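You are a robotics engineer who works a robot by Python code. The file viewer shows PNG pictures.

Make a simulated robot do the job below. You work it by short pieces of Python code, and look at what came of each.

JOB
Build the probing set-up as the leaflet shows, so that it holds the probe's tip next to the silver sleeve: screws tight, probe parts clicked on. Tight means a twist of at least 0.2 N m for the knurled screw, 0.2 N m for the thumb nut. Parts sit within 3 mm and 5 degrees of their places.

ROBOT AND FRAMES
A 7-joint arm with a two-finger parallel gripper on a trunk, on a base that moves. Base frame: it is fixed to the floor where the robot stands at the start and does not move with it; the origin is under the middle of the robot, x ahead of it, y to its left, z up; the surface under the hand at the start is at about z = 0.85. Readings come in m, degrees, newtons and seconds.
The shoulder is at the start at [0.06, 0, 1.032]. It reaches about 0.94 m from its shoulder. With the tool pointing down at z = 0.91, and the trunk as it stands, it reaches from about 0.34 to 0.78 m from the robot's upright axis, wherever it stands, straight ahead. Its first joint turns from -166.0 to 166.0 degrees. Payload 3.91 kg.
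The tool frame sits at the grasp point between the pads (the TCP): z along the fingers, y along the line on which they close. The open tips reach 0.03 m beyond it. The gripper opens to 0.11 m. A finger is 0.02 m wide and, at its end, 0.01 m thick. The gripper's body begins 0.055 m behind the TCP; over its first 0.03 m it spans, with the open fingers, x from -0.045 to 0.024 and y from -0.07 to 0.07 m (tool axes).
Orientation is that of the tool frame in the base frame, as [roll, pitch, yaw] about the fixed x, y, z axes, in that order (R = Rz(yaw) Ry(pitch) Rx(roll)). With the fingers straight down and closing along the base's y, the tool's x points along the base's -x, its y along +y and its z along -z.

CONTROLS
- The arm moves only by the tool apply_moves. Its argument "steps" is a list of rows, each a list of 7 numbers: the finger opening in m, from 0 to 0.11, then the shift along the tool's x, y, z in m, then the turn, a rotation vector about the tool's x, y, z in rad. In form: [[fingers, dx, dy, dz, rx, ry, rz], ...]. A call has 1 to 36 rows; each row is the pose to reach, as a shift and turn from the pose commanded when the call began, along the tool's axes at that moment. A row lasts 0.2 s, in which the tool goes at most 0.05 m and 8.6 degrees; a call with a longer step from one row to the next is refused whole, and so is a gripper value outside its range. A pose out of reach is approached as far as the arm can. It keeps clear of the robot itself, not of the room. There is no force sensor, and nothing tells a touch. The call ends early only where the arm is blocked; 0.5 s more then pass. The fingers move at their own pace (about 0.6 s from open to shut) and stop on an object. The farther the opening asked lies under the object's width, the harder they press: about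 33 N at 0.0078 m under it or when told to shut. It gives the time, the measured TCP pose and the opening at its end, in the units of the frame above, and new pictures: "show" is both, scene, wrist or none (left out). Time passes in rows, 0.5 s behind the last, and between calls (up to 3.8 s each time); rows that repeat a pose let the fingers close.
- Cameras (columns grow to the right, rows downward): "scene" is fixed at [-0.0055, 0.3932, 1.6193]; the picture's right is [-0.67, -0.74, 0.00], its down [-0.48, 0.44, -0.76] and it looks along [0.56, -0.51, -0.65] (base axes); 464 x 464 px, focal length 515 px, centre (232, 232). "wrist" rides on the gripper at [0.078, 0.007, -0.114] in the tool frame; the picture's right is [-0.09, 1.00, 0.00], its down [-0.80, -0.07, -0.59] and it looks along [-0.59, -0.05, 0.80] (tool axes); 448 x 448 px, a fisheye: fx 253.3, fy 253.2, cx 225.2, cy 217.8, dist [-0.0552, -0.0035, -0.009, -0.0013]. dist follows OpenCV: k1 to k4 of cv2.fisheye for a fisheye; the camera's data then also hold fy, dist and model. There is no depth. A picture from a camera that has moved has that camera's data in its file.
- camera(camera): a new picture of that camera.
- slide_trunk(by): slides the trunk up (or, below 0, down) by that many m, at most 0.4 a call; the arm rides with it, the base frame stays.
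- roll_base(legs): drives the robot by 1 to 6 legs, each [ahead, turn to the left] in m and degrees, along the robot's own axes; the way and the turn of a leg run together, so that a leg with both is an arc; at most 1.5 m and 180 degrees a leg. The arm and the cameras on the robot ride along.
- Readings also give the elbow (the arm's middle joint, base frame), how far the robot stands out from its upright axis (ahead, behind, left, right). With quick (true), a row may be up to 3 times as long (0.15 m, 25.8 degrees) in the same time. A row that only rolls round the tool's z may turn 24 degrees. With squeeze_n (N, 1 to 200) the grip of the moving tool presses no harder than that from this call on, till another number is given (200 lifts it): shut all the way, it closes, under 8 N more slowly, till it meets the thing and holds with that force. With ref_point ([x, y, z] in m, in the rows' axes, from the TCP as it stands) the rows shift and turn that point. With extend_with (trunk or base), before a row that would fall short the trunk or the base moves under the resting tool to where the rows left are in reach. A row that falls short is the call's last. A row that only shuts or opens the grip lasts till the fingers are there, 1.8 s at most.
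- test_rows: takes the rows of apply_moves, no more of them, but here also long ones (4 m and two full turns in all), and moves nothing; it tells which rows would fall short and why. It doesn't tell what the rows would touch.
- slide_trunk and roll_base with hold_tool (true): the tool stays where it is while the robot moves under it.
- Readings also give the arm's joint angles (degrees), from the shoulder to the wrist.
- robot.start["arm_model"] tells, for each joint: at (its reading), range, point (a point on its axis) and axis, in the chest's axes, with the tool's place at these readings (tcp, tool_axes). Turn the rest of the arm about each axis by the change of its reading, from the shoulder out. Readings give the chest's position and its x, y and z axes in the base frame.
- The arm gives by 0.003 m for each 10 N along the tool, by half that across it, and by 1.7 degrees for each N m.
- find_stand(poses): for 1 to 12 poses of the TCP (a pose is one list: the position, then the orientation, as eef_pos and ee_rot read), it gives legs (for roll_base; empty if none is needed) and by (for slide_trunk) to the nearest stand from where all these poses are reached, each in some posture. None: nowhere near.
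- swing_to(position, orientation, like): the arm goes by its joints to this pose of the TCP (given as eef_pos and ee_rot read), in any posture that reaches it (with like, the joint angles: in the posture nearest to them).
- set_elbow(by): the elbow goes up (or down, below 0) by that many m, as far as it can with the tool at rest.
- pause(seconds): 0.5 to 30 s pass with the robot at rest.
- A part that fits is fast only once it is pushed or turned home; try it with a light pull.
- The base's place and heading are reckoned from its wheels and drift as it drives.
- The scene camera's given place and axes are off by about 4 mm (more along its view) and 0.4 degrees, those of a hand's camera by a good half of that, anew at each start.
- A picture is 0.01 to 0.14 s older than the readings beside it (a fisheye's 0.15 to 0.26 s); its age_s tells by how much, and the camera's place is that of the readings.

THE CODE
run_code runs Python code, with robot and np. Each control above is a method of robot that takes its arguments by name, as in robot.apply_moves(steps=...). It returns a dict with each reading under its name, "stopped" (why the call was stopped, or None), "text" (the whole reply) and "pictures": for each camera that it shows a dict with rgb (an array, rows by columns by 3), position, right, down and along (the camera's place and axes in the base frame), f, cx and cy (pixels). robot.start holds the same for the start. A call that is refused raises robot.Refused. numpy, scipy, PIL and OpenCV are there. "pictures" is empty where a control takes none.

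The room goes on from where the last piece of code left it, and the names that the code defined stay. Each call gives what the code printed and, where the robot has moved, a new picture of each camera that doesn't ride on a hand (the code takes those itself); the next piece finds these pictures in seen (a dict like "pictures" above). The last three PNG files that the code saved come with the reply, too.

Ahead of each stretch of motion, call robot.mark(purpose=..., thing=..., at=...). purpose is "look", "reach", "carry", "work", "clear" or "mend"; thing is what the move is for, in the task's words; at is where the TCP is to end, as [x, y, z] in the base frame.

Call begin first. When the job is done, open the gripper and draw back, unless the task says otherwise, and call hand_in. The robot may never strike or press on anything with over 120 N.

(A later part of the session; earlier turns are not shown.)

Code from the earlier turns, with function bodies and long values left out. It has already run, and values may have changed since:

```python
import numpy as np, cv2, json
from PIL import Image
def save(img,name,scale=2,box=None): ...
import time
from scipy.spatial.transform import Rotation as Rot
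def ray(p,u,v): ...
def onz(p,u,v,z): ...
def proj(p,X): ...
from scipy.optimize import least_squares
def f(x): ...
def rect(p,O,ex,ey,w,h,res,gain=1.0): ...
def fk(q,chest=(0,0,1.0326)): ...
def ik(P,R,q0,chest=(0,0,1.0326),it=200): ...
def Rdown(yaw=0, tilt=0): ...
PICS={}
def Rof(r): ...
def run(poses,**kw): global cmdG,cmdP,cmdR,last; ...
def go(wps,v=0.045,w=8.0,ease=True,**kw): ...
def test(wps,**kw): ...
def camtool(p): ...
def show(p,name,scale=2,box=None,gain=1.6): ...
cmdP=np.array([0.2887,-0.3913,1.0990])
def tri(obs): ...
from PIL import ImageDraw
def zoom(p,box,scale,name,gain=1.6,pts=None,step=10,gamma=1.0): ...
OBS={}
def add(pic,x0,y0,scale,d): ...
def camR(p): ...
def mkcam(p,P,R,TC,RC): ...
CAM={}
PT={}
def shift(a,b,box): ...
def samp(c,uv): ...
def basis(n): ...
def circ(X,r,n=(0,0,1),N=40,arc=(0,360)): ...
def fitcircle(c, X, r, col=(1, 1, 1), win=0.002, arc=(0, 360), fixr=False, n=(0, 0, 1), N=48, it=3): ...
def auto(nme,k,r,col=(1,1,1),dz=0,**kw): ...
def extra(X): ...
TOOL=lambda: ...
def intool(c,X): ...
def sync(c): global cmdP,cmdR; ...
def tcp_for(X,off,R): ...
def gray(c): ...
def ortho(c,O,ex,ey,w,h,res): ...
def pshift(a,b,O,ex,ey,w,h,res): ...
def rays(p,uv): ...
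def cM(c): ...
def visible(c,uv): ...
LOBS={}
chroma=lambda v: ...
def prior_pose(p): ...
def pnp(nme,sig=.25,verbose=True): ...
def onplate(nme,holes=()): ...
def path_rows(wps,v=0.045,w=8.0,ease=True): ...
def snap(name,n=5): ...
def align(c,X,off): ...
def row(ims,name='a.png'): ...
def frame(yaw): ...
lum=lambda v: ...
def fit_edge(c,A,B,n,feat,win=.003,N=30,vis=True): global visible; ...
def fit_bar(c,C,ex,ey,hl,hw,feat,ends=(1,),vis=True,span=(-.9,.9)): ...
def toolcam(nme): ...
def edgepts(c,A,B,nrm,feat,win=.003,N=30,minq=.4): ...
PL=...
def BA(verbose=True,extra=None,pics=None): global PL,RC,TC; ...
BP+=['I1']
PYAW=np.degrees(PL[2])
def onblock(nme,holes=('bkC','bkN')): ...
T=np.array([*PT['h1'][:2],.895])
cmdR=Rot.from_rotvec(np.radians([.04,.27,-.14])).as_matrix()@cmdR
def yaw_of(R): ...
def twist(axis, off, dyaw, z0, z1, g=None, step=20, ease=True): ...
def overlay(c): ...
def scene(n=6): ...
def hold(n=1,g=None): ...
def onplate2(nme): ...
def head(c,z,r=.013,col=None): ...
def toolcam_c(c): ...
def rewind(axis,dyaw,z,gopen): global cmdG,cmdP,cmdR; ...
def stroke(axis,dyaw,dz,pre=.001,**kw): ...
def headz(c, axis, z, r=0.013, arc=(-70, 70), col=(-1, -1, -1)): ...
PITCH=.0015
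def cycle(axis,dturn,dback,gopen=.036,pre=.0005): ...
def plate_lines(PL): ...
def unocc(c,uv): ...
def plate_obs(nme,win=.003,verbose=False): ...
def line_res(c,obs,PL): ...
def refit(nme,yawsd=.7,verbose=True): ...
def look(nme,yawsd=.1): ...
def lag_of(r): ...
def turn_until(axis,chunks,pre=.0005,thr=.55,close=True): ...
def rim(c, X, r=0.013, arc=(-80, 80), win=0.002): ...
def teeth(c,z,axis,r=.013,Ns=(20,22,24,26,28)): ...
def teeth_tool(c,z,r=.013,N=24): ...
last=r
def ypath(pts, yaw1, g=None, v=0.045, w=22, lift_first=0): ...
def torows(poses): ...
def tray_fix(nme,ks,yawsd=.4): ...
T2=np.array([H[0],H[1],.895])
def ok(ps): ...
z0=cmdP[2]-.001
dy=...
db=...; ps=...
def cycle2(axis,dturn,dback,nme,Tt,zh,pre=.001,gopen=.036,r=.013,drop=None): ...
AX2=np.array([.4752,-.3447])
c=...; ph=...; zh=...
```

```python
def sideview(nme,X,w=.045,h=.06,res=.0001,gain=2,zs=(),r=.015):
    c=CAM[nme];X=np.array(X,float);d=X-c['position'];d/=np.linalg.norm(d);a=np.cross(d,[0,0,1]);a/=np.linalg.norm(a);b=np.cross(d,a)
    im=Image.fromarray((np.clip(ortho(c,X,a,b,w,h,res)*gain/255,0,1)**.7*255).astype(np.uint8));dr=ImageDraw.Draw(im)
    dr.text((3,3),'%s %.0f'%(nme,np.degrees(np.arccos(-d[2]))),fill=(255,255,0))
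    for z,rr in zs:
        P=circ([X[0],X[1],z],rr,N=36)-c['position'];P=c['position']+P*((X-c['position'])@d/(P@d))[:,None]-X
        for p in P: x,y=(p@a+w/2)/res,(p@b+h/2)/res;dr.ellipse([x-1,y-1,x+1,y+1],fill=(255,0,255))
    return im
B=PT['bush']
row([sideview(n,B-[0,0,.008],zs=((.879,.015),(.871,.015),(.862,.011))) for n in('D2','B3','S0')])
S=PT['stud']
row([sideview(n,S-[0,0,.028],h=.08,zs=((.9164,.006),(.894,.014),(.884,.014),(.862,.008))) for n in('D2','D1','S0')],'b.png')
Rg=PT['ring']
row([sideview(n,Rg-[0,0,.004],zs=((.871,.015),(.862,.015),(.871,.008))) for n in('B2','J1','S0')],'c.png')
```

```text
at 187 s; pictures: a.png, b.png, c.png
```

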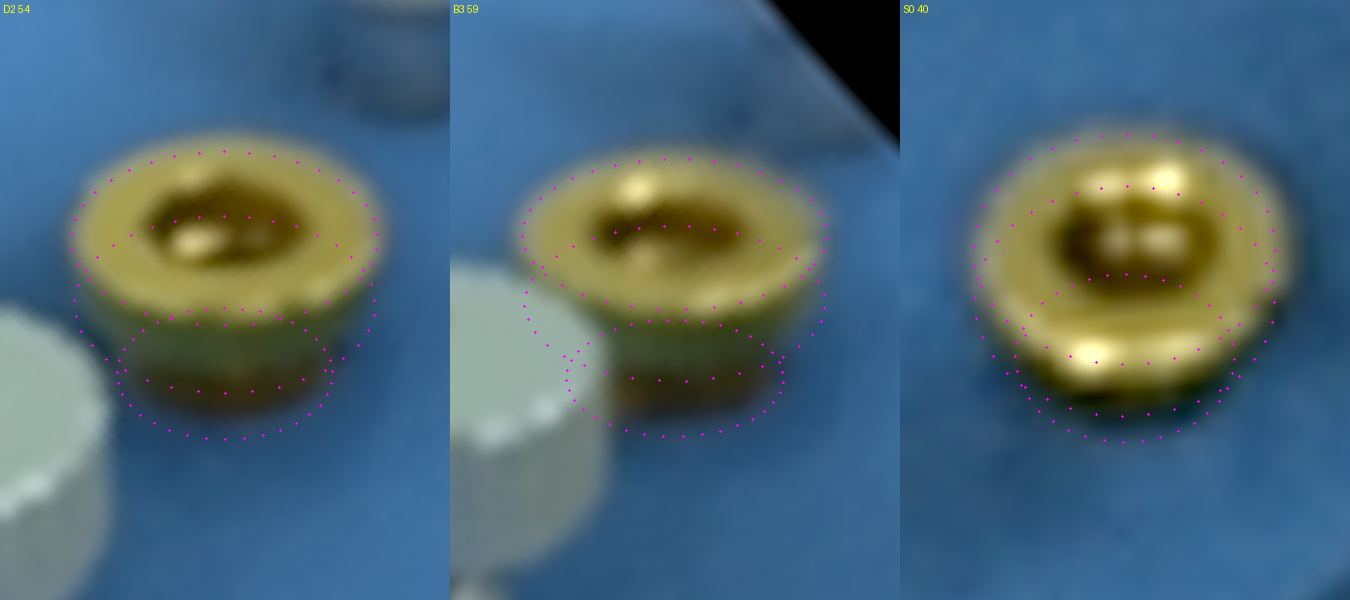

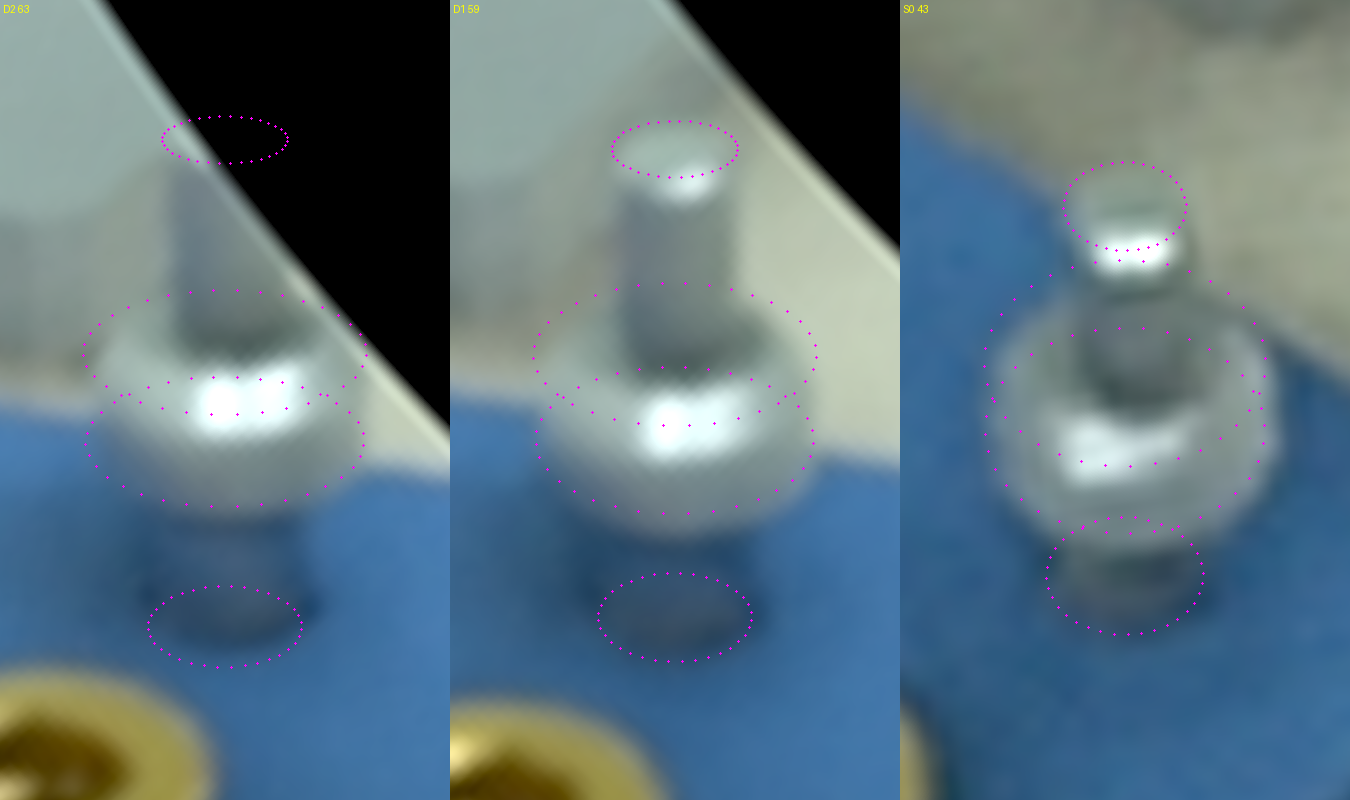

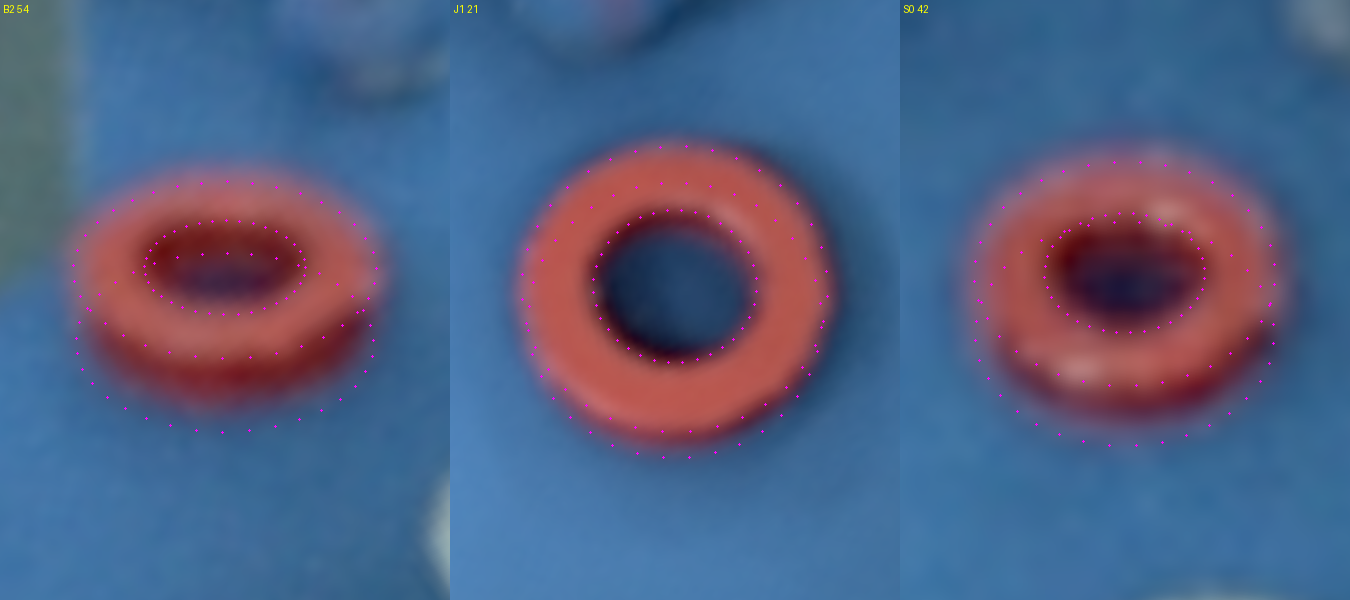

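```python
B=PT['bush'];YU=155
robot.mark(purpose='reach',thing='brass bush',at=[B[0],B[1],.9043])
ps=ypath([cmdP+[0,0,.035],[.455,-.27,.985],[B[0]+.004,B[1]-.03,.975],[B[0]-.0005,B[1],.93]],88,g=.044,lift_first=.1,w=8,v=.04)
assert ok(ps);run(ps);YU=88
snap('L1');c=tray_fix('L1',['bush','ring','nut1'],.15);print(intool(c,B)*1e3);show(c,'a.png')
zoom(c,(180,130,270,220),9,'b.png',gain=1.8,pts=proj(c,circ(B,.015)))
```

```text
t 190.3 pos [0.407, -0.0836, 0.9295] err mm [-0.8 -0.1 -0.5] deg [-0.3   0.01  0.1 ] grip 0.0443 q [-86.8, -37.6, -88.3, 143.3, -51.5, 51.5, -51.1] chest z 1.0326
L1 bush [ 0.4 -0.2  0. ] d 29.68 e 0.16
L1 ring [0.5 0.5 0. ] d 16.47 e 0.15
L1 nut1 [-2.6  0.2  0. ] d 25.79 e 0.37
fit [-0.32 -0.06  0.23  0.01  0.   -0.31] rms 2.28 Pe-cmd [-1.23 -0.53 -0.16]
[-0.77454935 -1.73213454 50.77396334]
at 190 s; pictures: scene, a.png, b.png
```

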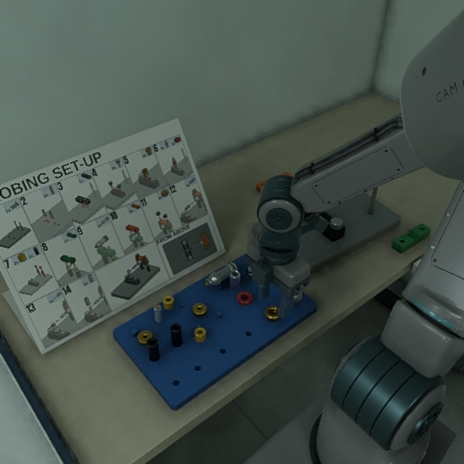

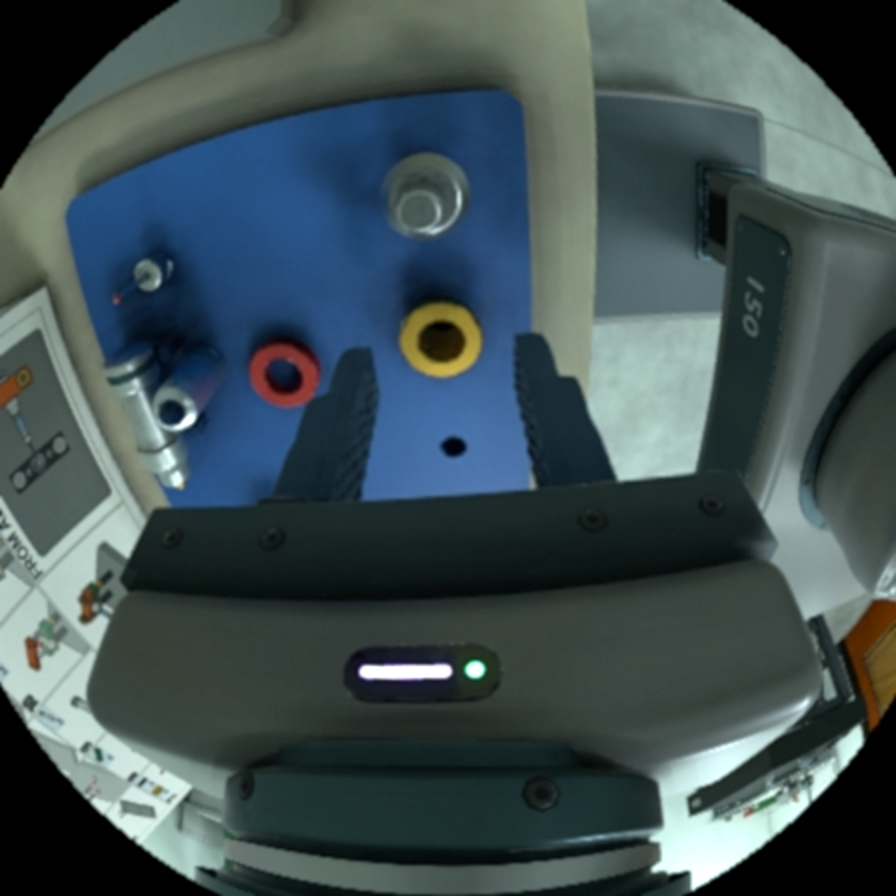

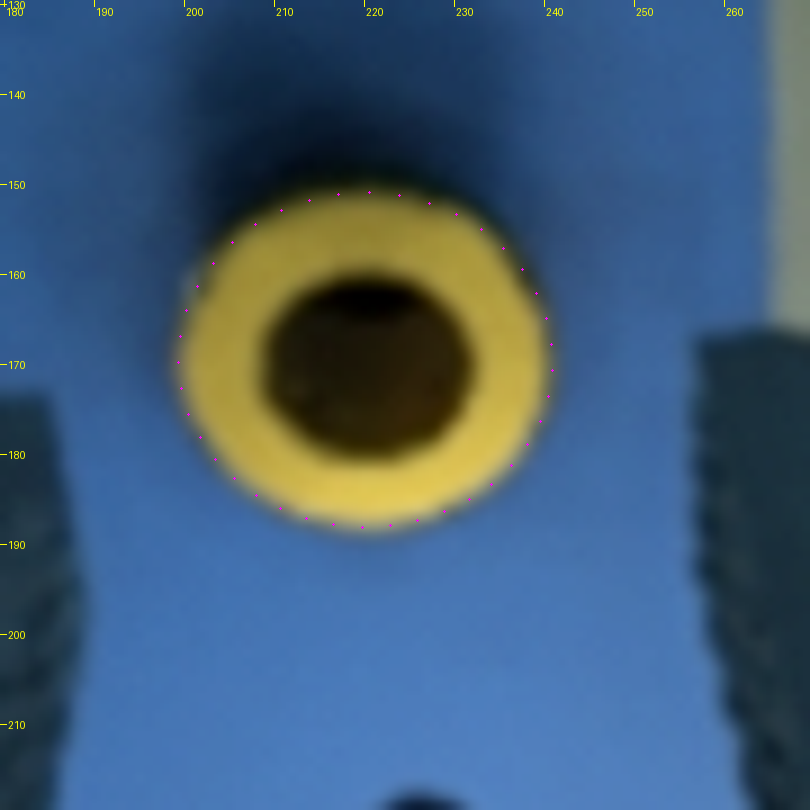

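```python
OBS['nut1'].pop('L1');c=tray_fix('L1',['bush','ring'],.15)
Pg=align(c,B,[0.0004,-.0002,.025])
go([(Pg+[0,0,.012],None,.042),(Pg,None,.042,.007)])
snap('L2');c=tray_fix('L2',['bush','ring'],.15);print(intool(c,B)*1e3,head(c,.025,.015,(-1,0,.5)),head(c,.025,.008,(1,1,0)))
im1=zoom(c,(185,150,260,225),9,None,gain=1.6,step=5)
run(hold(1,0.0))
c=snap('L3');print(head(c,.025,.015,(-1,0,.5)),head(c,.025,.008,(1,1,0)));row([im1,zoom(c,(185,150,260,225),9,None,gain=1.6,step=5)])
```

```text
L1 bush [ 0.1 -0.1  0. ] d 29.72 e 0.16
L1 ring [0.4 0.2 0. ] d 16.49 e 0.15
fit [-0.36 -0.   -0.1  -0.    0.01 -0.08] rms 0.75 Pe-cmd [-1.27 -0.48 -0.49]
t 191.3 pos [0.4111, -0.0821, 0.9051] err mm [1.6 0.4 0.5] deg [-0.3  -0.09  0.1 ] grip 0.0426 q [-92.4, -37.9, -95.6, 144.2, -56.2, 47.6, -47.6] chest z 1.0326
L2 bush [0.5 0.9 0. ] d 29.3 e 0.13
L2 ring [0.7 1.1 0. ] d 16.73 e 0.15
fit [-0.44 -0.64 -0.45 -0.01  0.01 -0.04] rms 0.28 Pe-cmd [-0.18 -0.33 -0.22]
[ 0.60005534  0.93596546 25.2725371 ] (array([ 0.73,  0.92, 25.  ]), np.float64(29.15), 0.14) (array([ 0.51,  0.92, 25.  ]), np.float64(17.27), 0.1)
t 191.9 pos [0.4107, -0.0821, 0.905] err mm [1.2 0.4 0.4] deg [-0.3   0.01  0.1 ] grip 0.0289 q [-92.4, -37.9, -95.6, 144.2, -56.1, 47.7, -47.7] chest z 1.0326
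(array([ 0.79, -0.47, 25.  ]), np.float64(29.43), 0.16) (array([ 0.41, -0.49, 25.  ]), np.float64(17.31), 0.1)
at 192 s; pictures: scene, a.png
```

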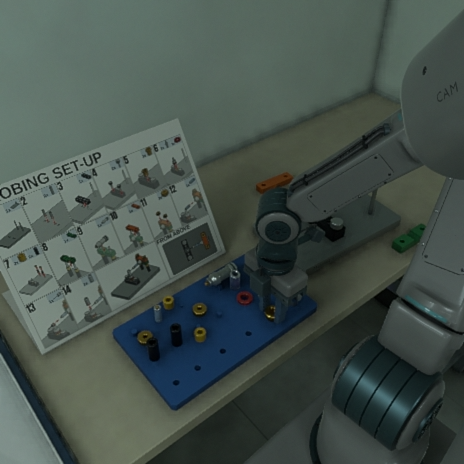

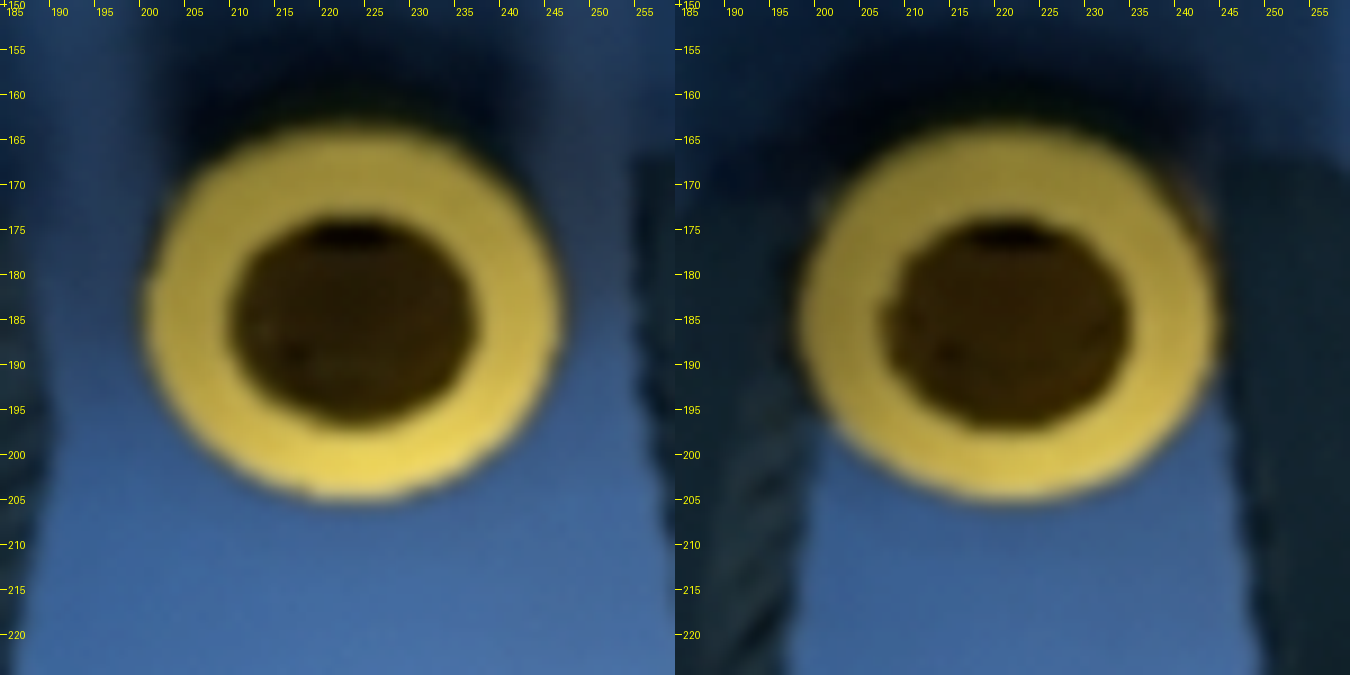

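```python
TCn=np.array([*PT['bkC'][:2],.895]);OCC=[(T+[0,0,.009],.018),(T2+[0,0,.009],.018)]
robot.mark(purpose='carry',thing='brass bush',at=[TCn[0],TCn[1],.926])
ps=path_rows([(cmdP+[0,0,.018],None,None,.009)],ease=False)
P0,R0=cmdP.copy(),cmdR.copy();cmdP=ps[-1][0].copy()
ps+=ypath([cmdP+[.004,0,.05],[.445,-.13,.99],[TCn[0]-.01,TCn[1]+.04,.985],[TCn[0],TCn[1]+.001,.965]],PYAW,lift_first=.05,w=8,v=.035)
cmdP=P0;assert ok(ps);run(ps);YU=PYAW
c=look('M1');show(c,'a.png');print(intool(c,TCn)*1e3,head(c,.0252,.008,(1,1,0)))
zoom(c,(175,120,270,215),9,'b.png',gain=2,gamma=.7,pts=np.r_[proj(c,circ(TCn,.011)),proj(TOOL(),circ([.0005,-.0005,.051],.011,N=20,arc=(-90,90)))])
```

```text
t 195.6 pos [0.5218, -0.3508, 0.9646] err mm [ 1.  -0.3 -0.4] deg [-0.03 -0.2   0.03] grip 0.0289 q [-98.7, -42.3, -122.3, 97.0, -39.5, 63.3, -4.4] chest z 1.0321
fit M1 [-0.28  0.61 -0.58  0.3   0.1   0.77] rms 0.49 [(0, 9), (1, 38), (2, 39), (3, 25), (4, 10), (5, 12), (6, 10), (7, 8)] Pe [ 0.521  -0.3504  0.9641] Pe-cmd [ 0.21  0.18 -0.93]
[ 0.18733857 -1.52702158 69.06529153] (array([ 0.86, -0.16, 25.2 ]), np.float64(16.09), 0.18)
at 196 s; pictures: scene, a.png, b.png
```

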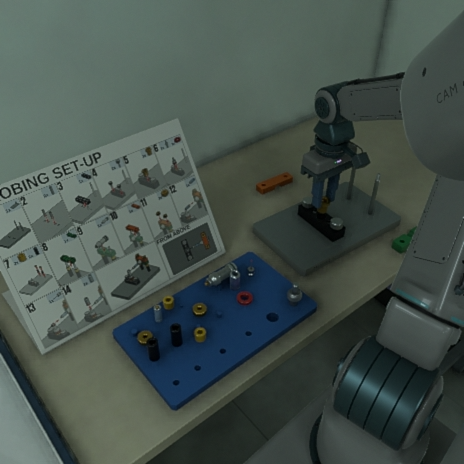

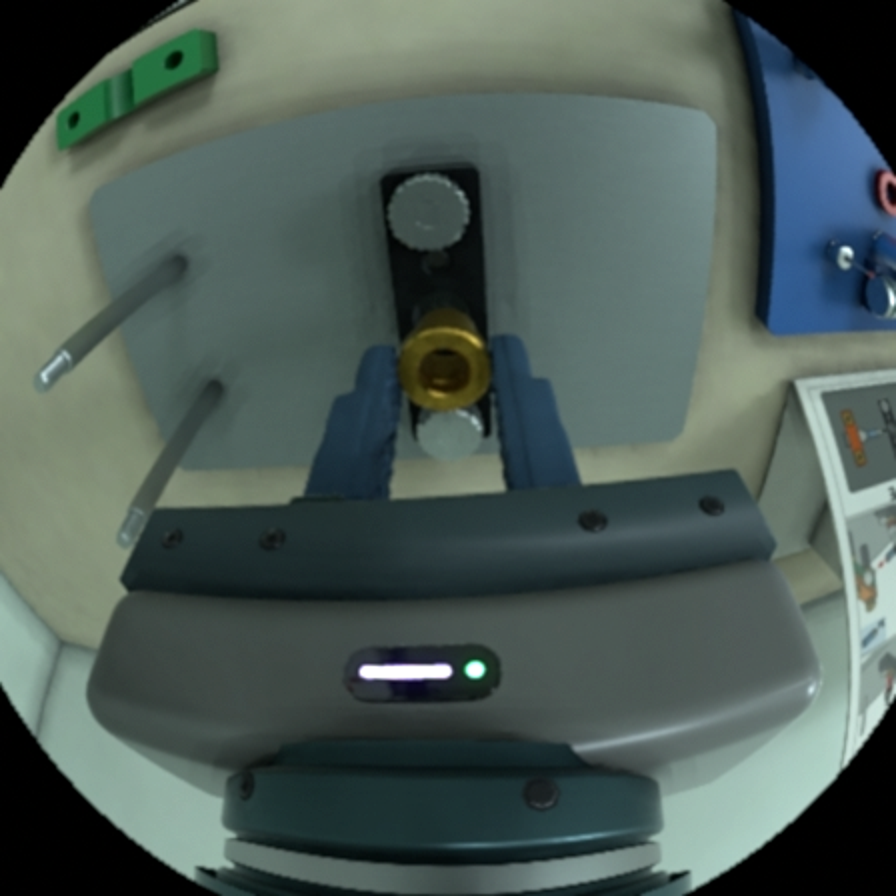

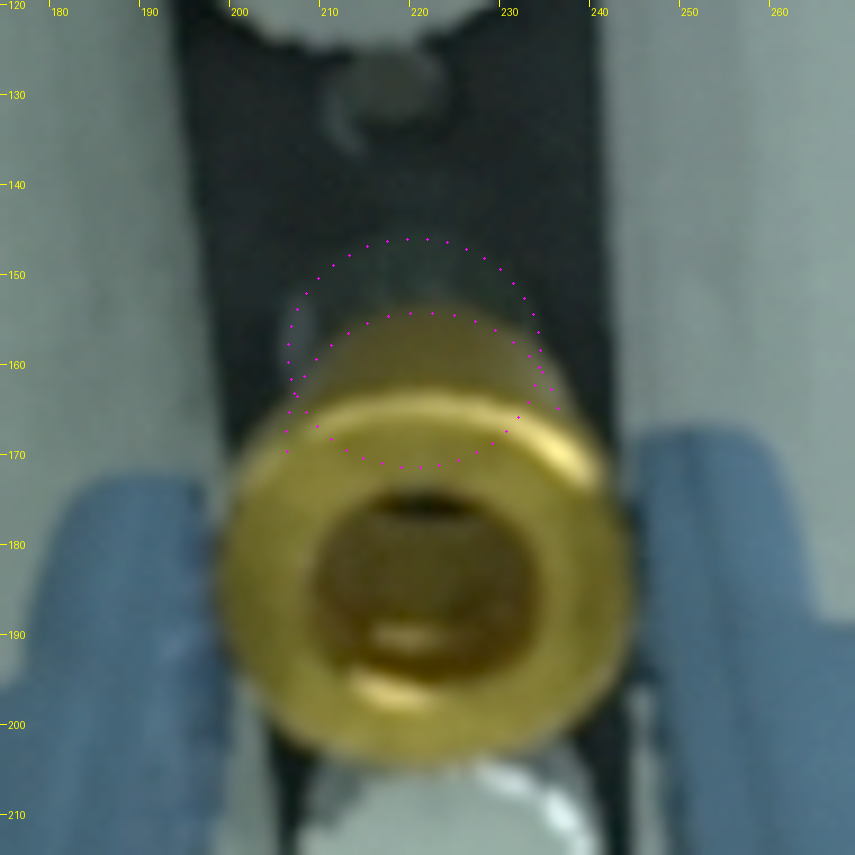

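```python
def insert(tag,Tt,off,depth,thing,extra=.003,probe=.006,r=.011,first=True,v=.004,box=(175,130,270,215)):
    # Tt: mouth of the hole (or top of the post); off: the part's leading end in the tool; depth: way to its seat
    c=CAM[tag+'1']
    if first:
        go([(align(c,Tt+[0,0,.0025],off),None,None,.007)])
        c=look(tag+'2');print('mouth in tool',(intool(c,Tt)*1e3).round(2),'want',off*1e3)
    im1=zoom(c,box,7,None,gain=2,gamma=.7,pts=proj(c,circ(Tt,r)))
    robot.mark(purpose='work',thing=thing,at=list(map(float,Tt-[0,0,depth]-cmdR@off)))
    Pa=align(c,Tt,off)
    go([(Pa+[0,0,.001],None,None),(Pa-[0,0,probe],None,None,.0025)],ease=False)
    c=look(tag+'3');h=intool(c,Tt)-off;print('entered',(h*1e3).round(2))
    good=h[2]<-(probe-.0018)
    if good and depth>probe:
        go([(Pa-[0,0,depth+extra],None,None,v)])
        c=look(tag+'4');print('entered',((intool(c,Tt)-off)*1e3).round(2),'of',depth*1e3)
    row([im1,zoom(c,box,7,None,gain=2,gamma=.7,pts=proj(c,circ(Tt,r)))]);return good
insert('M',TCn,np.array([.0005,-.0004,.0528]),.0218,'brass bush',extra=.004)
```

```text
t 196.5 pos [0.5217, -0.3508, 0.9486] err mm [ 0.7  0.8 -2.6] deg [-0.02 -0.2   0.13] grip 0.0289 q [-99.1, -43.4, -123.1, 97.8, -40.7, 61.7, -3.6] chest z 1.0321
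fit M2 [-0.81 -0.96  0.48  0.45  0.02  0.09] rms 0.42 [(0, 4), (1, 39), (2, 38), (3, 29), (4, 7), (5, 12), (6, 9), (7, 7)] Pe [ 0.5214 -0.3519  0.9497] Pe-cmd [ 0.38 -0.32 -1.55]
mouth in tool [ 0.78 -0.11 54.68] want [ 0.5 -0.4 52.8]
t 197.7 pos [0.5219, -0.3512, 0.9426] err mm [ 1.1  0.1 -0.7] deg [-0.25 -0.37  0.13] grip 0.0289 q [-99.1, -43.7, -123.4, 98.5, -41.4, 60.7, -3.1] chest z 1.0321
fit M3 [-0.4   0.07  0.41  0.07  0.04  0.12] rms 0.38 [(1, 37), (2, 35), (3, 8), (4, 6), (5, 12), (6, 8), (7, 6)] Pe [ 0.5212 -0.3514  0.9433] Pe-cmd [ 0.38 -0.09 -0.01]
entered [ 0.18  0.29 -4.47]
t 199.1 pos [0.5225, -0.3514, 0.9274] err mm [ 1.7 -0.1  3.9] deg [-0.43 -0.25  0.23] grip 0.0289 q [-99.8, -45.0, -124.4, 99.2, -42.9, 59.1, -2.0] chest z 1.0322
fit M4 [-0.88 -0.26 -0.46  0.02  0.01  0.07] rms 0.32 [(1, 39), (2, 37), (3, 17), (4, 5), (5, 11), (6, 7), (7, 5)] Pe [ 0.5214 -0.3513  0.9274] Pe-cmd [ 0.58 -0.07  3.88]
entered [  0.25   0.34 -20.37] of 21.8
at 199 s; pictures: scene, a.png
```

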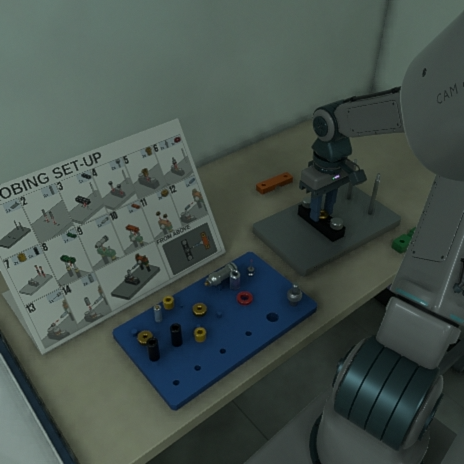

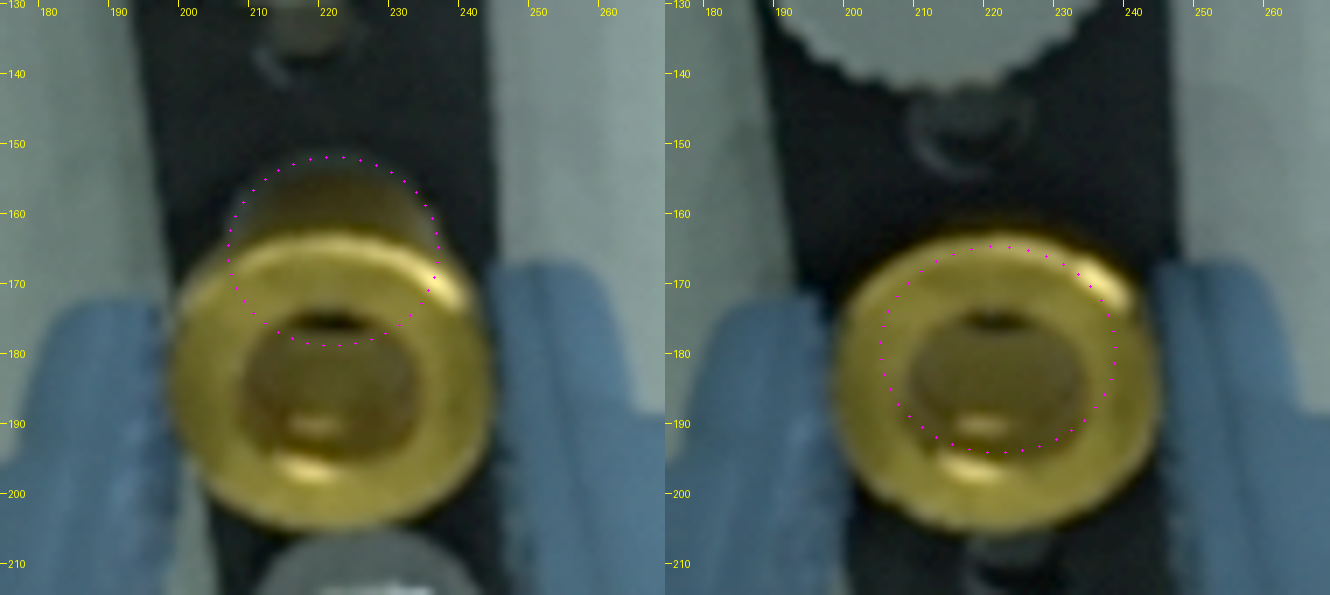

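```python
go([(cmdP-[0,0,.003],None,None,.002)],ease=False)
c=look('M5');print(intool(c,TCn)*1e3,head(c,.0252,.008,(1,1,0)),head(CAM['M4'],.0252,.008,(1,1,0)))
robot.mark(purpose='clear',thing='brass bush',at=[TCn[0],TCn[1],.96])
P=np.array([*cmdP[:2],.9275])
go([(P,None,None),(P,None,.044),(P+[0,0,.035],None,.044,.02)])
c=look('M6');print(headz(c,TCn,.902,.0148,col=(-1,-1,0)))
for z in(.901,.902,.903):
    X,rr,e=fitcircle(c,[*TCn[:2],z],.008,(1,1,0));print(z,((X-TCn)*1e3).round(2),rr*2e3)
show(c,'a.png')
```

```text
t 199.7 pos [0.5226, -0.3514, 0.9272] err mm [ 1.8 -0.1  6.7] deg [-0.36 -0.46  0.13] grip 0.0289 q [-99.9, -45.1, -124.5, 99.1, -43.0, 59.1, -2.0] chest z 1.0325
fit M5 [-0.95 -0.21 -0.52  0.01  0.03  0.08] rms 0.33 [(1, 38), (2, 36), (3, 15), (4, 5), (5, 12), (6, 7), (7, 5)] Pe [ 0.5214 -0.3513  0.9272] Pe-cmd [ 0.62 -0.07  6.66]
[ 0.8006479  -0.06954711 32.20430572] (array([ 8.10e-01, -1.00e-02,  2.52e+01]), np.float64(16.22), 0.2) (array([ 7.90e-01, -1.00e-02,  2.52e+01]), np.float64(16.35), 0.23)
t 201.4 pos [0.5203, -0.3516, 0.961] err mm [-0.5 -0.3 -1.5] deg [-0.01 -0.1   0.23] grip 0.0437 q [-98.7, -42.3, -122.5, 97.3, -39.6, 63.0, -4.5] chest z 1.032
fit M6 [ 0.24 -0.56 -0.51  0.01  0.02  0.08] rms 0.3 [(0, 9), (1, 37), (2, 35), (3, 11), (4, 9), (5, 13), (6, 13), (7, 17)] Pe [ 0.5203 -0.3523  0.9609] Pe-cmd [-0.46 -0.99 -1.59]
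(np.float64(0.9004), 0.2)
0.901 [ 0.21 -0.06  6.  ] 16.395476930264955
0.902 [-0.24  0.04  7.  ] 16.301591681889963
0.903 [-0.68  0.14  8.  ] 16.2076946784439
at 201 s; pictures: scene, a.png
```

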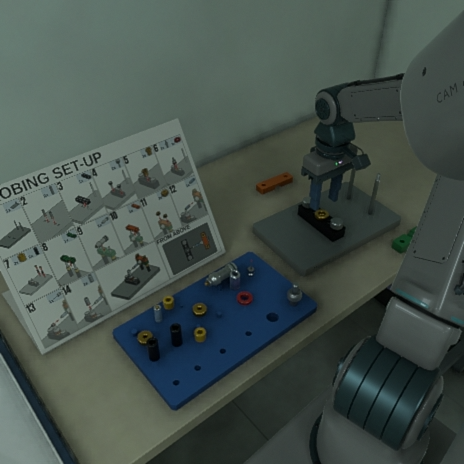

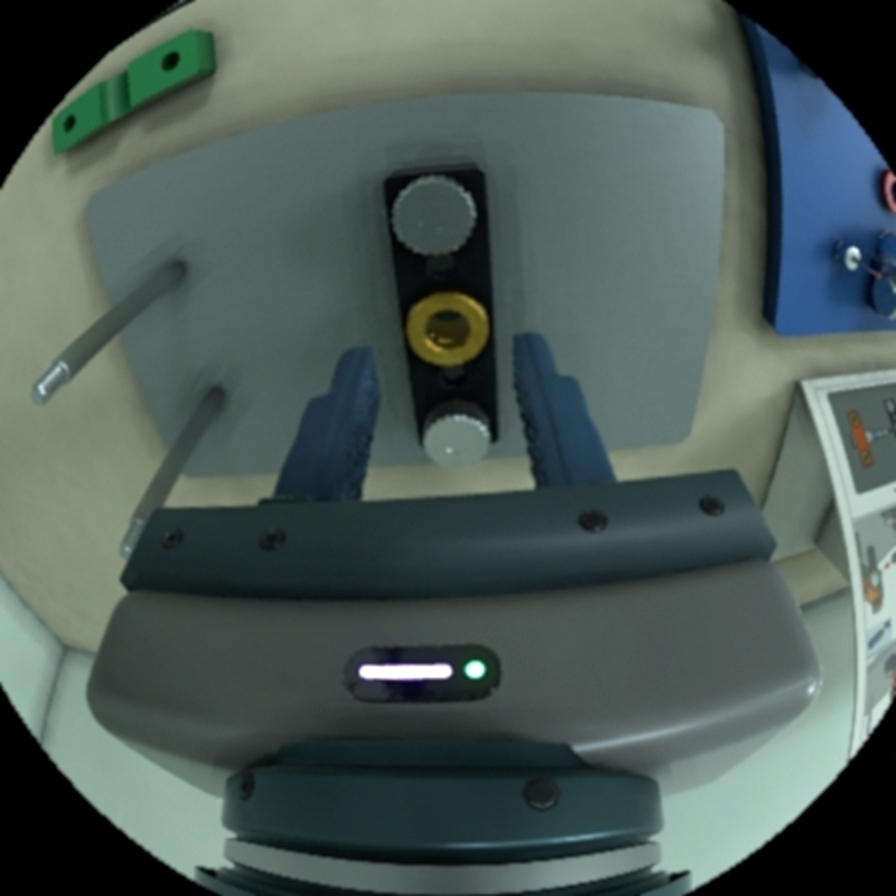

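```python
PT['bushP']=np.array([*TCn[:2],.9013])
Rg=PT['ring']
robot.mark(purpose='reach',thing='red ring',at=[Rg[0],Rg[1],.896])
ps=ypath([[.51,-.29,.97],[Rg[0]+.003,Rg[1]-.035,.965],[Rg[0],Rg[1],.925]],PYAW,g=.044,v=.04)
assert ok(ps);run(ps)
c=snap('N1');show(c,'a.png')
PT['tA']=np.array([*PT['screwA'][:2],.8645]);PT['tB']=np.array([*PT['screwB'][:2],.8645]);PT['tBush']=np.array([*PT['bush'][:2],.8645])
for k,r_ in(('tA',.006),('tB',.006),('tBush',.012)):X,rr,e=fitcircle(c,PT[k],r_,(0,0,1),win=.003);print(k,((X-PT[k])*1e3).round(2),rr*2e3,e*1e3)
c=tray_fix('N1',['ring','nut1'],.15);print(intool(c,Rg)*1e3)
```

```text
t 203.9 pos [0.4738, -0.072, 0.9253] err mm [-1.   1.9  0.3] deg [-0.11 -0.09  0.23] grip 0.0437 q [-112.2, -24.1, -116.1, 133.1, -34.0, 41.0, 28.0] chest z 1.0317
tA [0.   0.59 0.  ] 10.948259312231661 0.0757716718842229
tB [-0.15  0.91  0.  ] 10.962211028519913 0.06716914944239379
tBush [ 0.25 -0.06  0.  ] 23.052319687275386 0.11425578489731919
N1 ring [0.9 0.2 0. ] d 16.69 e 0.13
N1 nut1 [1.1 1.2 0. ] d 26.64 e 0.18
fit [-0.34 -0.39 -0.94 -0.01  0.01 -0.03] rms 0.6 Pe-cmd [-1.32  0.5  -1.06]
[-1.3338778  -0.29024891 53.01985299]
at 204 s; pictures: scene, a.png
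```

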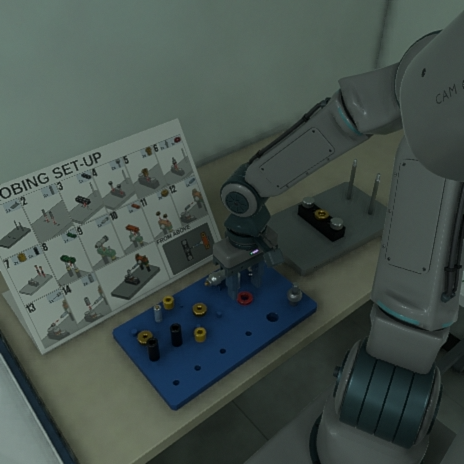

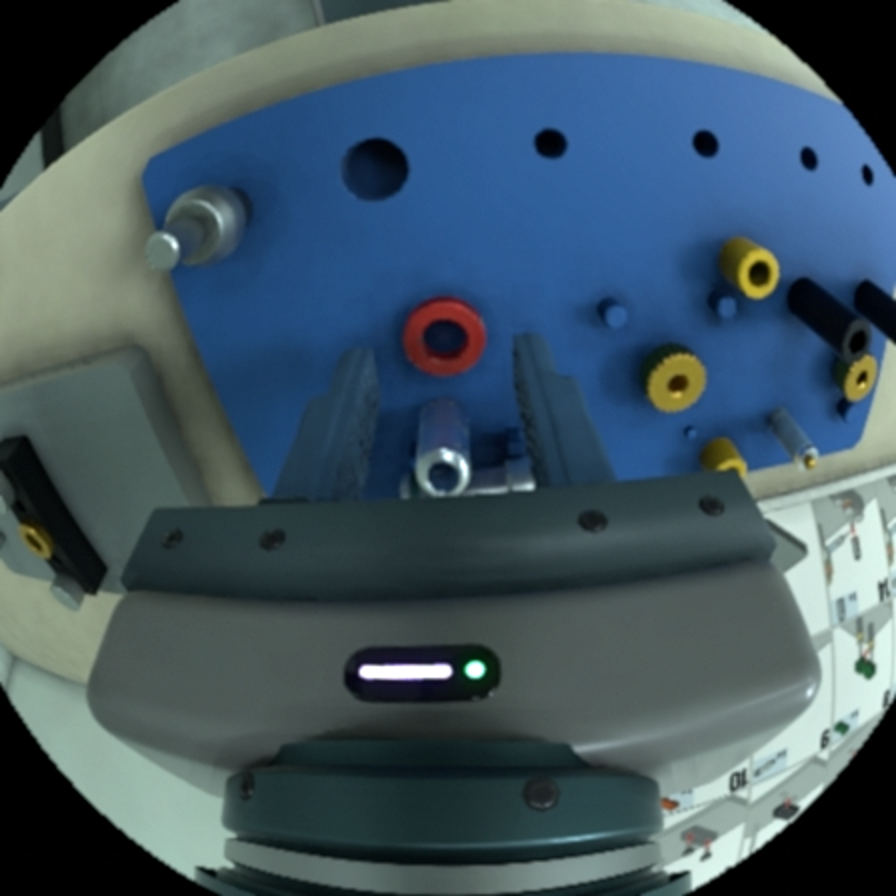

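```python
PT['tP1']=np.array([*PT['pinB'][:2],.8645]);PT['tP2']=np.array([*PT['pinA'][:2],.8645])
for n,ks in(('N1','tA tB tBush tP1 tP2'),('J1','tA tP1'),('L1','tA')):
    for k in ks.split(): auto(n,k,.0115 if k=='tBush' else .0055,(0,0,1),win=.003)
for n,ks in(('N1','yel1'),('J1','yel2'),('B1','yel1'),('A2','yel1 yel2')):
    for k in ks.split(): auto(n,k,.0055,(1,1,0))
for n,k in(('N1','nut2'),('B1','nut1'),('B1','nut2'),('A2','nut1'),('A2','nut2')): auto(n,k,.013,(-1,-1,1),arc=(-130,130))
def extra2(X): return extra(X)+[(X[k][2]-X['tA'][2])/1e-4 for k in('tB','tBush','tP1','tP2') if k in X]+[(X['nut1'][2]-X['nut2'][2])/1e-4,(X['yel1'][2]-X['yel2'][2])/1e-4,(X['blk1'][2]-X['blk2'][2])/1e-4]
sc4=scene();PICS['S4']=dict(PICS['S0'],rgb=sc4['rgb'],fl=sc4['fl'])
for k in('tA','tB','tBush','tP1','tP2'):
    X,rr,e=fitcircle(sc4,PT[k],.0115 if k=='tBush' else .0055,(0,0,1),win=.003);print(k,((X-PT[k])*1e3).round(1));OBS[k]['S0']=tuple(proj(sc4,X)[0])
LB=dict(LOBS)
for k in list(LOBS):
    if k not in BP+['K5','K9','M4','M6','I14']: del LOBS[k]
BP2=BP+['J1','L1','N1','K5','K9','M4','M6','I14']
t0=time.time();BA(True,extra=extra2,pics=BP2);print(time.time()-t0)
```

```text
N1 tA [-0.4  0.   0. ] d 10.89 e 0.08
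N1 tB [-0.5  0.   0. ] d 10.9 e 0.07
N1 tBush [-0.2 -0.3  0. ] d 22.93 e 0.11
N1 tP1 [-0.5  0.2  0. ] d 10.52 e 0.06
N1 tP2 [-0.1  0.4  0. ] d 10.24 e 0.15
J1 tA [-0.3  0.2  0. ] d 10.72 e 0.1
J1 tP1 [-0.  -0.3  0. ] d 10.37 e 0.1
L1 tA [-0.3 -0.6  0. ] d 10.46 e 0.13
N1 yel1 [0.2 0.7 0. ] d 10.6 e 0.1
J1 yel2 [1.2 0.4 0. ] d 10.06 e 0.14
B1 yel1 [ 0.1 -0.2  0. ] d 10.36 e 0.14
A2 yel1 [-0.2  0.3  0. ] d 10.14 e 0.11
A2 yel2 [0.1 0.4 0. ] d 10.48 e 0.11
N1 nut2 [0.9 0.8 0. ] d 26.94 e 0.16
B1 nut1 [-0.2  0.1  0. ] d 27.04 e 0.15
B1 nut2 [0.  0.1 0. ] d 26.48 e 0.14
A2 nut1 [-0.2 -0.   0. ] d 26.05 e 0.16
A2 nut2 [ 0. -0.  0.] d 26.07 e 0.13
tA [-1.   0.5  0. ]
tB [-1.3  0.6  0. ]
tBush [-0.6  0.3  0. ]
tP1 [-0.9  0.7  0. ]
tP2 [-0.8  0.6  0. ]
handeye [ 0.48  1.54  0.32 -0.08  0.19  0.28 -0.46 -0.08  0.32] sd [0.22 0.18 0.31 0.04 0.04 0.04 0.25 0.53 0.21] cost 289.38072865501243 2310 PL [ 0.5182 -0.3743 -0.1261  0.0903  0.1506  0.8691  0.0349 -0.0996] -7.227361012531373
A1 [ 0.9   0.22  0.29 -0.01 -0.11  0.02] [ 2.06  1.02 -1.21]
C1 [-0.15 -0.18  0.33  0.01  0.06  0.06] [-0.39 -0.76  0.19]
C2 [ 0.11  0.66 -0.37  0.11  0.01  0.02] [0.62 0.02 0.35]
C3 [-0.07 -0.33  0.21 -0.03  0.02  0.01] [-0.65 -0.28 -0.36]
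C5 [-0.41 -0.22 -0.05 -0.01  0.01 -0.01] [-0.66 -0.38  4.5 ]
E1 [ 0.1   0.17  0.16  0.01 -0.    0.03] [ 0.23  0.03 -1.16]
E3 [ 0.01 -0.1   0.55 -0.03 -0.01 -0.02] [-0.51  0.09  0.31]
G1 [ 0.78 -0.41  0.05 -0.04 -0.06 -0.01] [-0.38 -0.69 -0.63]
G4 [-0.2  -0.35  0.26 -0.02 -0.01 -0.01] [-0.01 -0.74  2.61]
G5 [-0.5   0.67 -0.72  0.04 -0.01  0.01] [ 0.25  0.94 -0.94]
A2 [ 0.   -0.83  0.24 -0.34 -0.   -0.  ] [ 1.69 -1.49 -1.43]
B1 [-0.05  0.04  0.12 -0.04  0.    0.02] [ 0.14  0.29 -1.41]
B2 [ 0.43  0.08  0.06  0.01 -0.01  0.14] [-0.64  0.07  0.8 ]
B3 [ 0.36 -0.12  0.5  -0.03 -0.    0.01] [-0.16  0.27  0.2 ]
D1 [-0.15  0.13 -0.04 -0.    0.01 -0.  ] [1.71 0.94 0.49]
S0 [ 0.05  0.01 -0.08  0.09  0.23  0.32] 
W0 [ 0.1  -0.    0.06  0.05 -0.25 -0.08] 
W1 [-0.05 -0.01  0.17  0.2  -0.04  0.02] [ 0.24 -0.32 -0.33]
F1 [0.   0.21 0.07 0.02 0.01 0.02] [ 0.63  0.93 -0.31]
F2 [-0.    0.02 -0.02  0.   -0.   -0.  ] [-0.03  1.15 -0.62]
H1 [-0.7  -0.07 -0.15  0.02 -0.06 -0.21] [ 1.25 -0.07  1.03]
I1 [ 0.13  0.16 -0.13  0.01 -0.08 -0.08] [-0.56 -0.3  -0.39]
J1 [-0.23 -0.05 -0.04 -0.    0.02  0.02] [-0.81 -0.41 -1.26]
L1 [-0.13  0.14  0.09  0.01  0.01 -0.01] [-1.05 -0.34 -0.31]
N1 [-0.15 -0.27 -0.56 -0.12  0.01  0.  ] [-1.13  0.62 -0.67]
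K5 [ 0.32 -0.88 -0.29  0.   -0.04 -0.28] [-0.15 -1.37 -0.82]
K9 [-0.53 -0.8  -0.62 -0.02  0.01 -0.37] [ 1.1  -1.19 -0.72]
M4 [-0.73 -0.33 -0.13  0.01  0.01  0.04] [ 0.73 -0.14  4.22]
M6 [ 0.3  -0.57 -0.13  0.01  0.01  0.06] [-0.4  -0.99 -1.22]
I14 [ 0.22 -0.61 -0.06 -0.02 -0.    0.01] [ 0.47 -1.44 -0.31]
stud [ 0.4067 -0.1391  0.9164] 0.8 | bush [ 0.4084 -0.0834  0.8789] 0.6 | screwB [0.4139 0.0364 0.9004] 1.2 | pinB [0.4163 0.0912 0.8874] 0.4 | pinA [0.4178 0.1361 0.8879] 0.5 | yel1 [0.4616 0.0477 0.8812] 0.9 | blk1 [0.4806 0.0854 0.9075] 0.4 | blk2 [0.4829 0.1332 0.9076] 0.5 | nut1 [0.5059 0.0125 0.8794] 0.4 | nut2 [0.5201 0.1255 0.8794] 0.5 | yel2 [0.5609 0.044  0.881 ] 0.4 | ext [0.5451 0.0785 0.9008] 0.8 | ring [ 0.4749 -0.0738  0.871 ] 0.5 | sleeve [ 0.4859 -0.1229  0.9017] 0.6 | ruby [ 0.5188 -0.132   0.9009] 0.6 | peg1 [ 0.4763 -0.0103  0.8733] 0.4 | peg2 [0.4787 0.0375 0.8737] 0.2 | peg3 [0.5483 0.1309 0.8709] 0.5 | peg4 [0.5435 0.0267 0.8629] 0.2 | ptip [ 0.5412 -0.0324  0.8862] 0.3 | screwA [ 0.4112 -0.0237  0.9001] 0.5 | h4 [ 0.4751 -0.3459  0.8694] 0.2 | h3 [ 0.4971 -0.3487  0.8694] 0.3 | h2 [ 0.5447 -0.3547  0.8694] 0.4 | h1 [ 0.5667 -0.3575  0.8694] 0.8 | postN [ 0.4707 -0.4688  0.9787] 0.5 | postF [ 0.5402 -0.4776  0.9787] 0.8 | or1 [ 0.7126 -0.4417  0.863 ] 0.4 | or2 [ 0.7225 -0.3722  0.8629] 0.7 | gr1 [ 0.3604 -0.5126  0.8676] 0.4 | gr2 [ 0.3666 -0.4429  0.8676] 0.3 | bk4 [ 0.7681 -0.2602  0.8704] 0.2 | bkC [ 0.5207 -0.3514  0.8949] 0.6 | bkN [ 0.4752 -0.3456  0.8951] 0.4 | tA [ 0.411  -0.0237  0.8644] 0.5 | tB [0.4136 0.0364 0.8644] 0.5 | tBush [ 0.4083 -0.0836  0.8644] 0.2 | tP1 [0.4161 0.0911 0.8644] 0.4 | tP2 [0.4178 0.1362 0.8644] 0.4 | 45.87923765182495
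at 204 s; pictures: none, as the robot has not moved
```

```python
PYAW=np.degrees(PL[2]);pex,pey=frame(PYAW);PC=(PT['h2']+PT['h3'])/2
SPEC=dict(ring=(.0082,(1,0,0)),nut1=(.013,(-1,-1,1)),nut2=(.013,(-1,-1,1)),yel1=(.0052,(1,1,0)),yel2=(.0052,(1,1,0)),tA=(.0054,(0,0,1)),tB=(.0054,(0,0,1)),tP1=(.0053,(0,0,1)),tP2=(.0053,(0,0,1)),tBush=(.0115,(0,0,1)),blk1=(.0055,(1,1,1)),blk2=(.0055,(1,1,1)),tS=(.0085,(0,0,1)),gr1=(.0049,(0,1,0)),gr2=(.0049,(0,1,0)),or1=(.005,(1,0,0)),or2=(.005,(1,0,0)))
def marks(nme,ks,yawsd=.15,new=True,verbose=True):
    c=snap(nme) if new else CAM[nme];used=[]
    for k in OBS: OBS[k].pop(nme,None)
    for k in ks:
        r0,col=SPEC[k]
        if not visible(c,proj(c,circ(PT[k],r0*1.1,N=8))).all() and k not in('ring',): continue
        X,r_,e=fitcircle(c,PT[k],r0,col,win=.003)
        if e<.00022 and abs(r_-r0)<.0005 and np.linalg.norm(X-PT[k])<.003: OBS.setdefault(k,{})[nme]=tuple(proj(c,X)[0]);used.append(k)
    p=PICS[nme];P0,R0=prior_pose(p);X=np.array([PT[k] for k in used]).reshape(-1,3);uv=np.array([OBS[k][nme] for k in used]).reshape(-1,2)
    def mk(d): return mkcam(p,P0+d[:3]*1e-3,Rot.from_rotvec(np.radians(d[3:])).as_matrix()@R0,TC,RC)
    o=least_squares(lambda d:np.r_[d[:3]/.6,d[3:]/[.07,.07,yawsd],((proj(mk(d),X)-uv)/.3).ravel()],np.zeros(6),loss='soft_l1',f_scale=1.5)
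    CAM[nme]=c=mk(o.x);print('fit',nme,used,o.x.round(2),'rms',np.sqrt(np.mean(o.fun[6:]**2)).round(2) if used else None,'Pe',c['Pe'].round(4),'Pe-cmd',((c['Pe']-p['cP'])*1e3).round(2));return c
TH=['tA','tB','tBush','tP1','tP2']
Rg=PT['ring'];c=CAM['N1']
Pg=align(c,Rg,[0.0003,-.0003,.0251])
go([(Pg+[0,0,.013],None,.042),(Pg,None,.042,.007)])
c=marks('N2',TH+['yel1','nut1']);print(intool(c,Rg)*1e3,head(c,.025,.008,(1,0,0)))
im1=zoom(c,(185,150,260,225),9,None,gain=1.6,step=5)
dz=intool(c,Rg)[2]-.025
go([(cmdP-[0,0,dz if abs(dz)>.0007 else 0],None,0.0)],ease=False)
if last['grip_width']>.033: run(hold(1,0.0))
c=marks('N3',TH+['yel1','nut1']);print(intool(c,Rg)*1e3,head(c,.025,.008,(1,0,0)),head(c,.025,.015,(-1,0,0)));row([im1,zoom(c,(185,150,260,225),9,None,gain=1.6,step=5)])
```

```text
t 205.1 pos [0.4764, -0.0737, 0.8953] err mm [ 0.   0.4 -1.5] deg [-0.01 -0.1   0.13] grip 0.0422 q [-117.6, -27.6, -121.9, 133.7, -40.0, 37.8, 33.1] chest z 1.0318
fit N2 ['tA', 'tB', 'tBush', 'tP1', 'yel1', 'nut1'] [-0.68  0.26  0.48  0.01  0.02 -0.03] rms 0.8 Pe [ 0.476  -0.0738  0.8964] Pe-cmd [-0.33  0.27 -0.41]
[ 1.1567858  -0.10717203 25.35709961] (array([ 1.29, -0.34, 25.  ]), np.float64(16.4), 0.1)
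t 205.7 pos [0.4764, -0.0735, 0.8952] err mm [ 0.   0.6 -1.6] deg [-0.01 -0.1   0.23] grip 0.0281 q [-117.6, -27.6, -121.9, 133.7, -40.0, 37.8, 33.1] chest z 1.0317
fit N3 ['tA', 'tB', 'tBush', 'tP1', 'yel1', 'nut1'] [-0.53  0.22  0.42  0.01  0.02 -0.04] rms 0.86 Pe [ 0.4762 -0.0737  0.8963] Pe-cmd [-0.18  0.36 -0.52]
[ 1.29930224 -0.22752943 25.24740191] (array([ 1.34, -0.04, 25.  ]), np.float64(16.45), 0.11) (array([ 1.18, -0.21, 25.  ]), np.float64(30.44), 0.15)
at 206 s; pictures: scene, a.png
```

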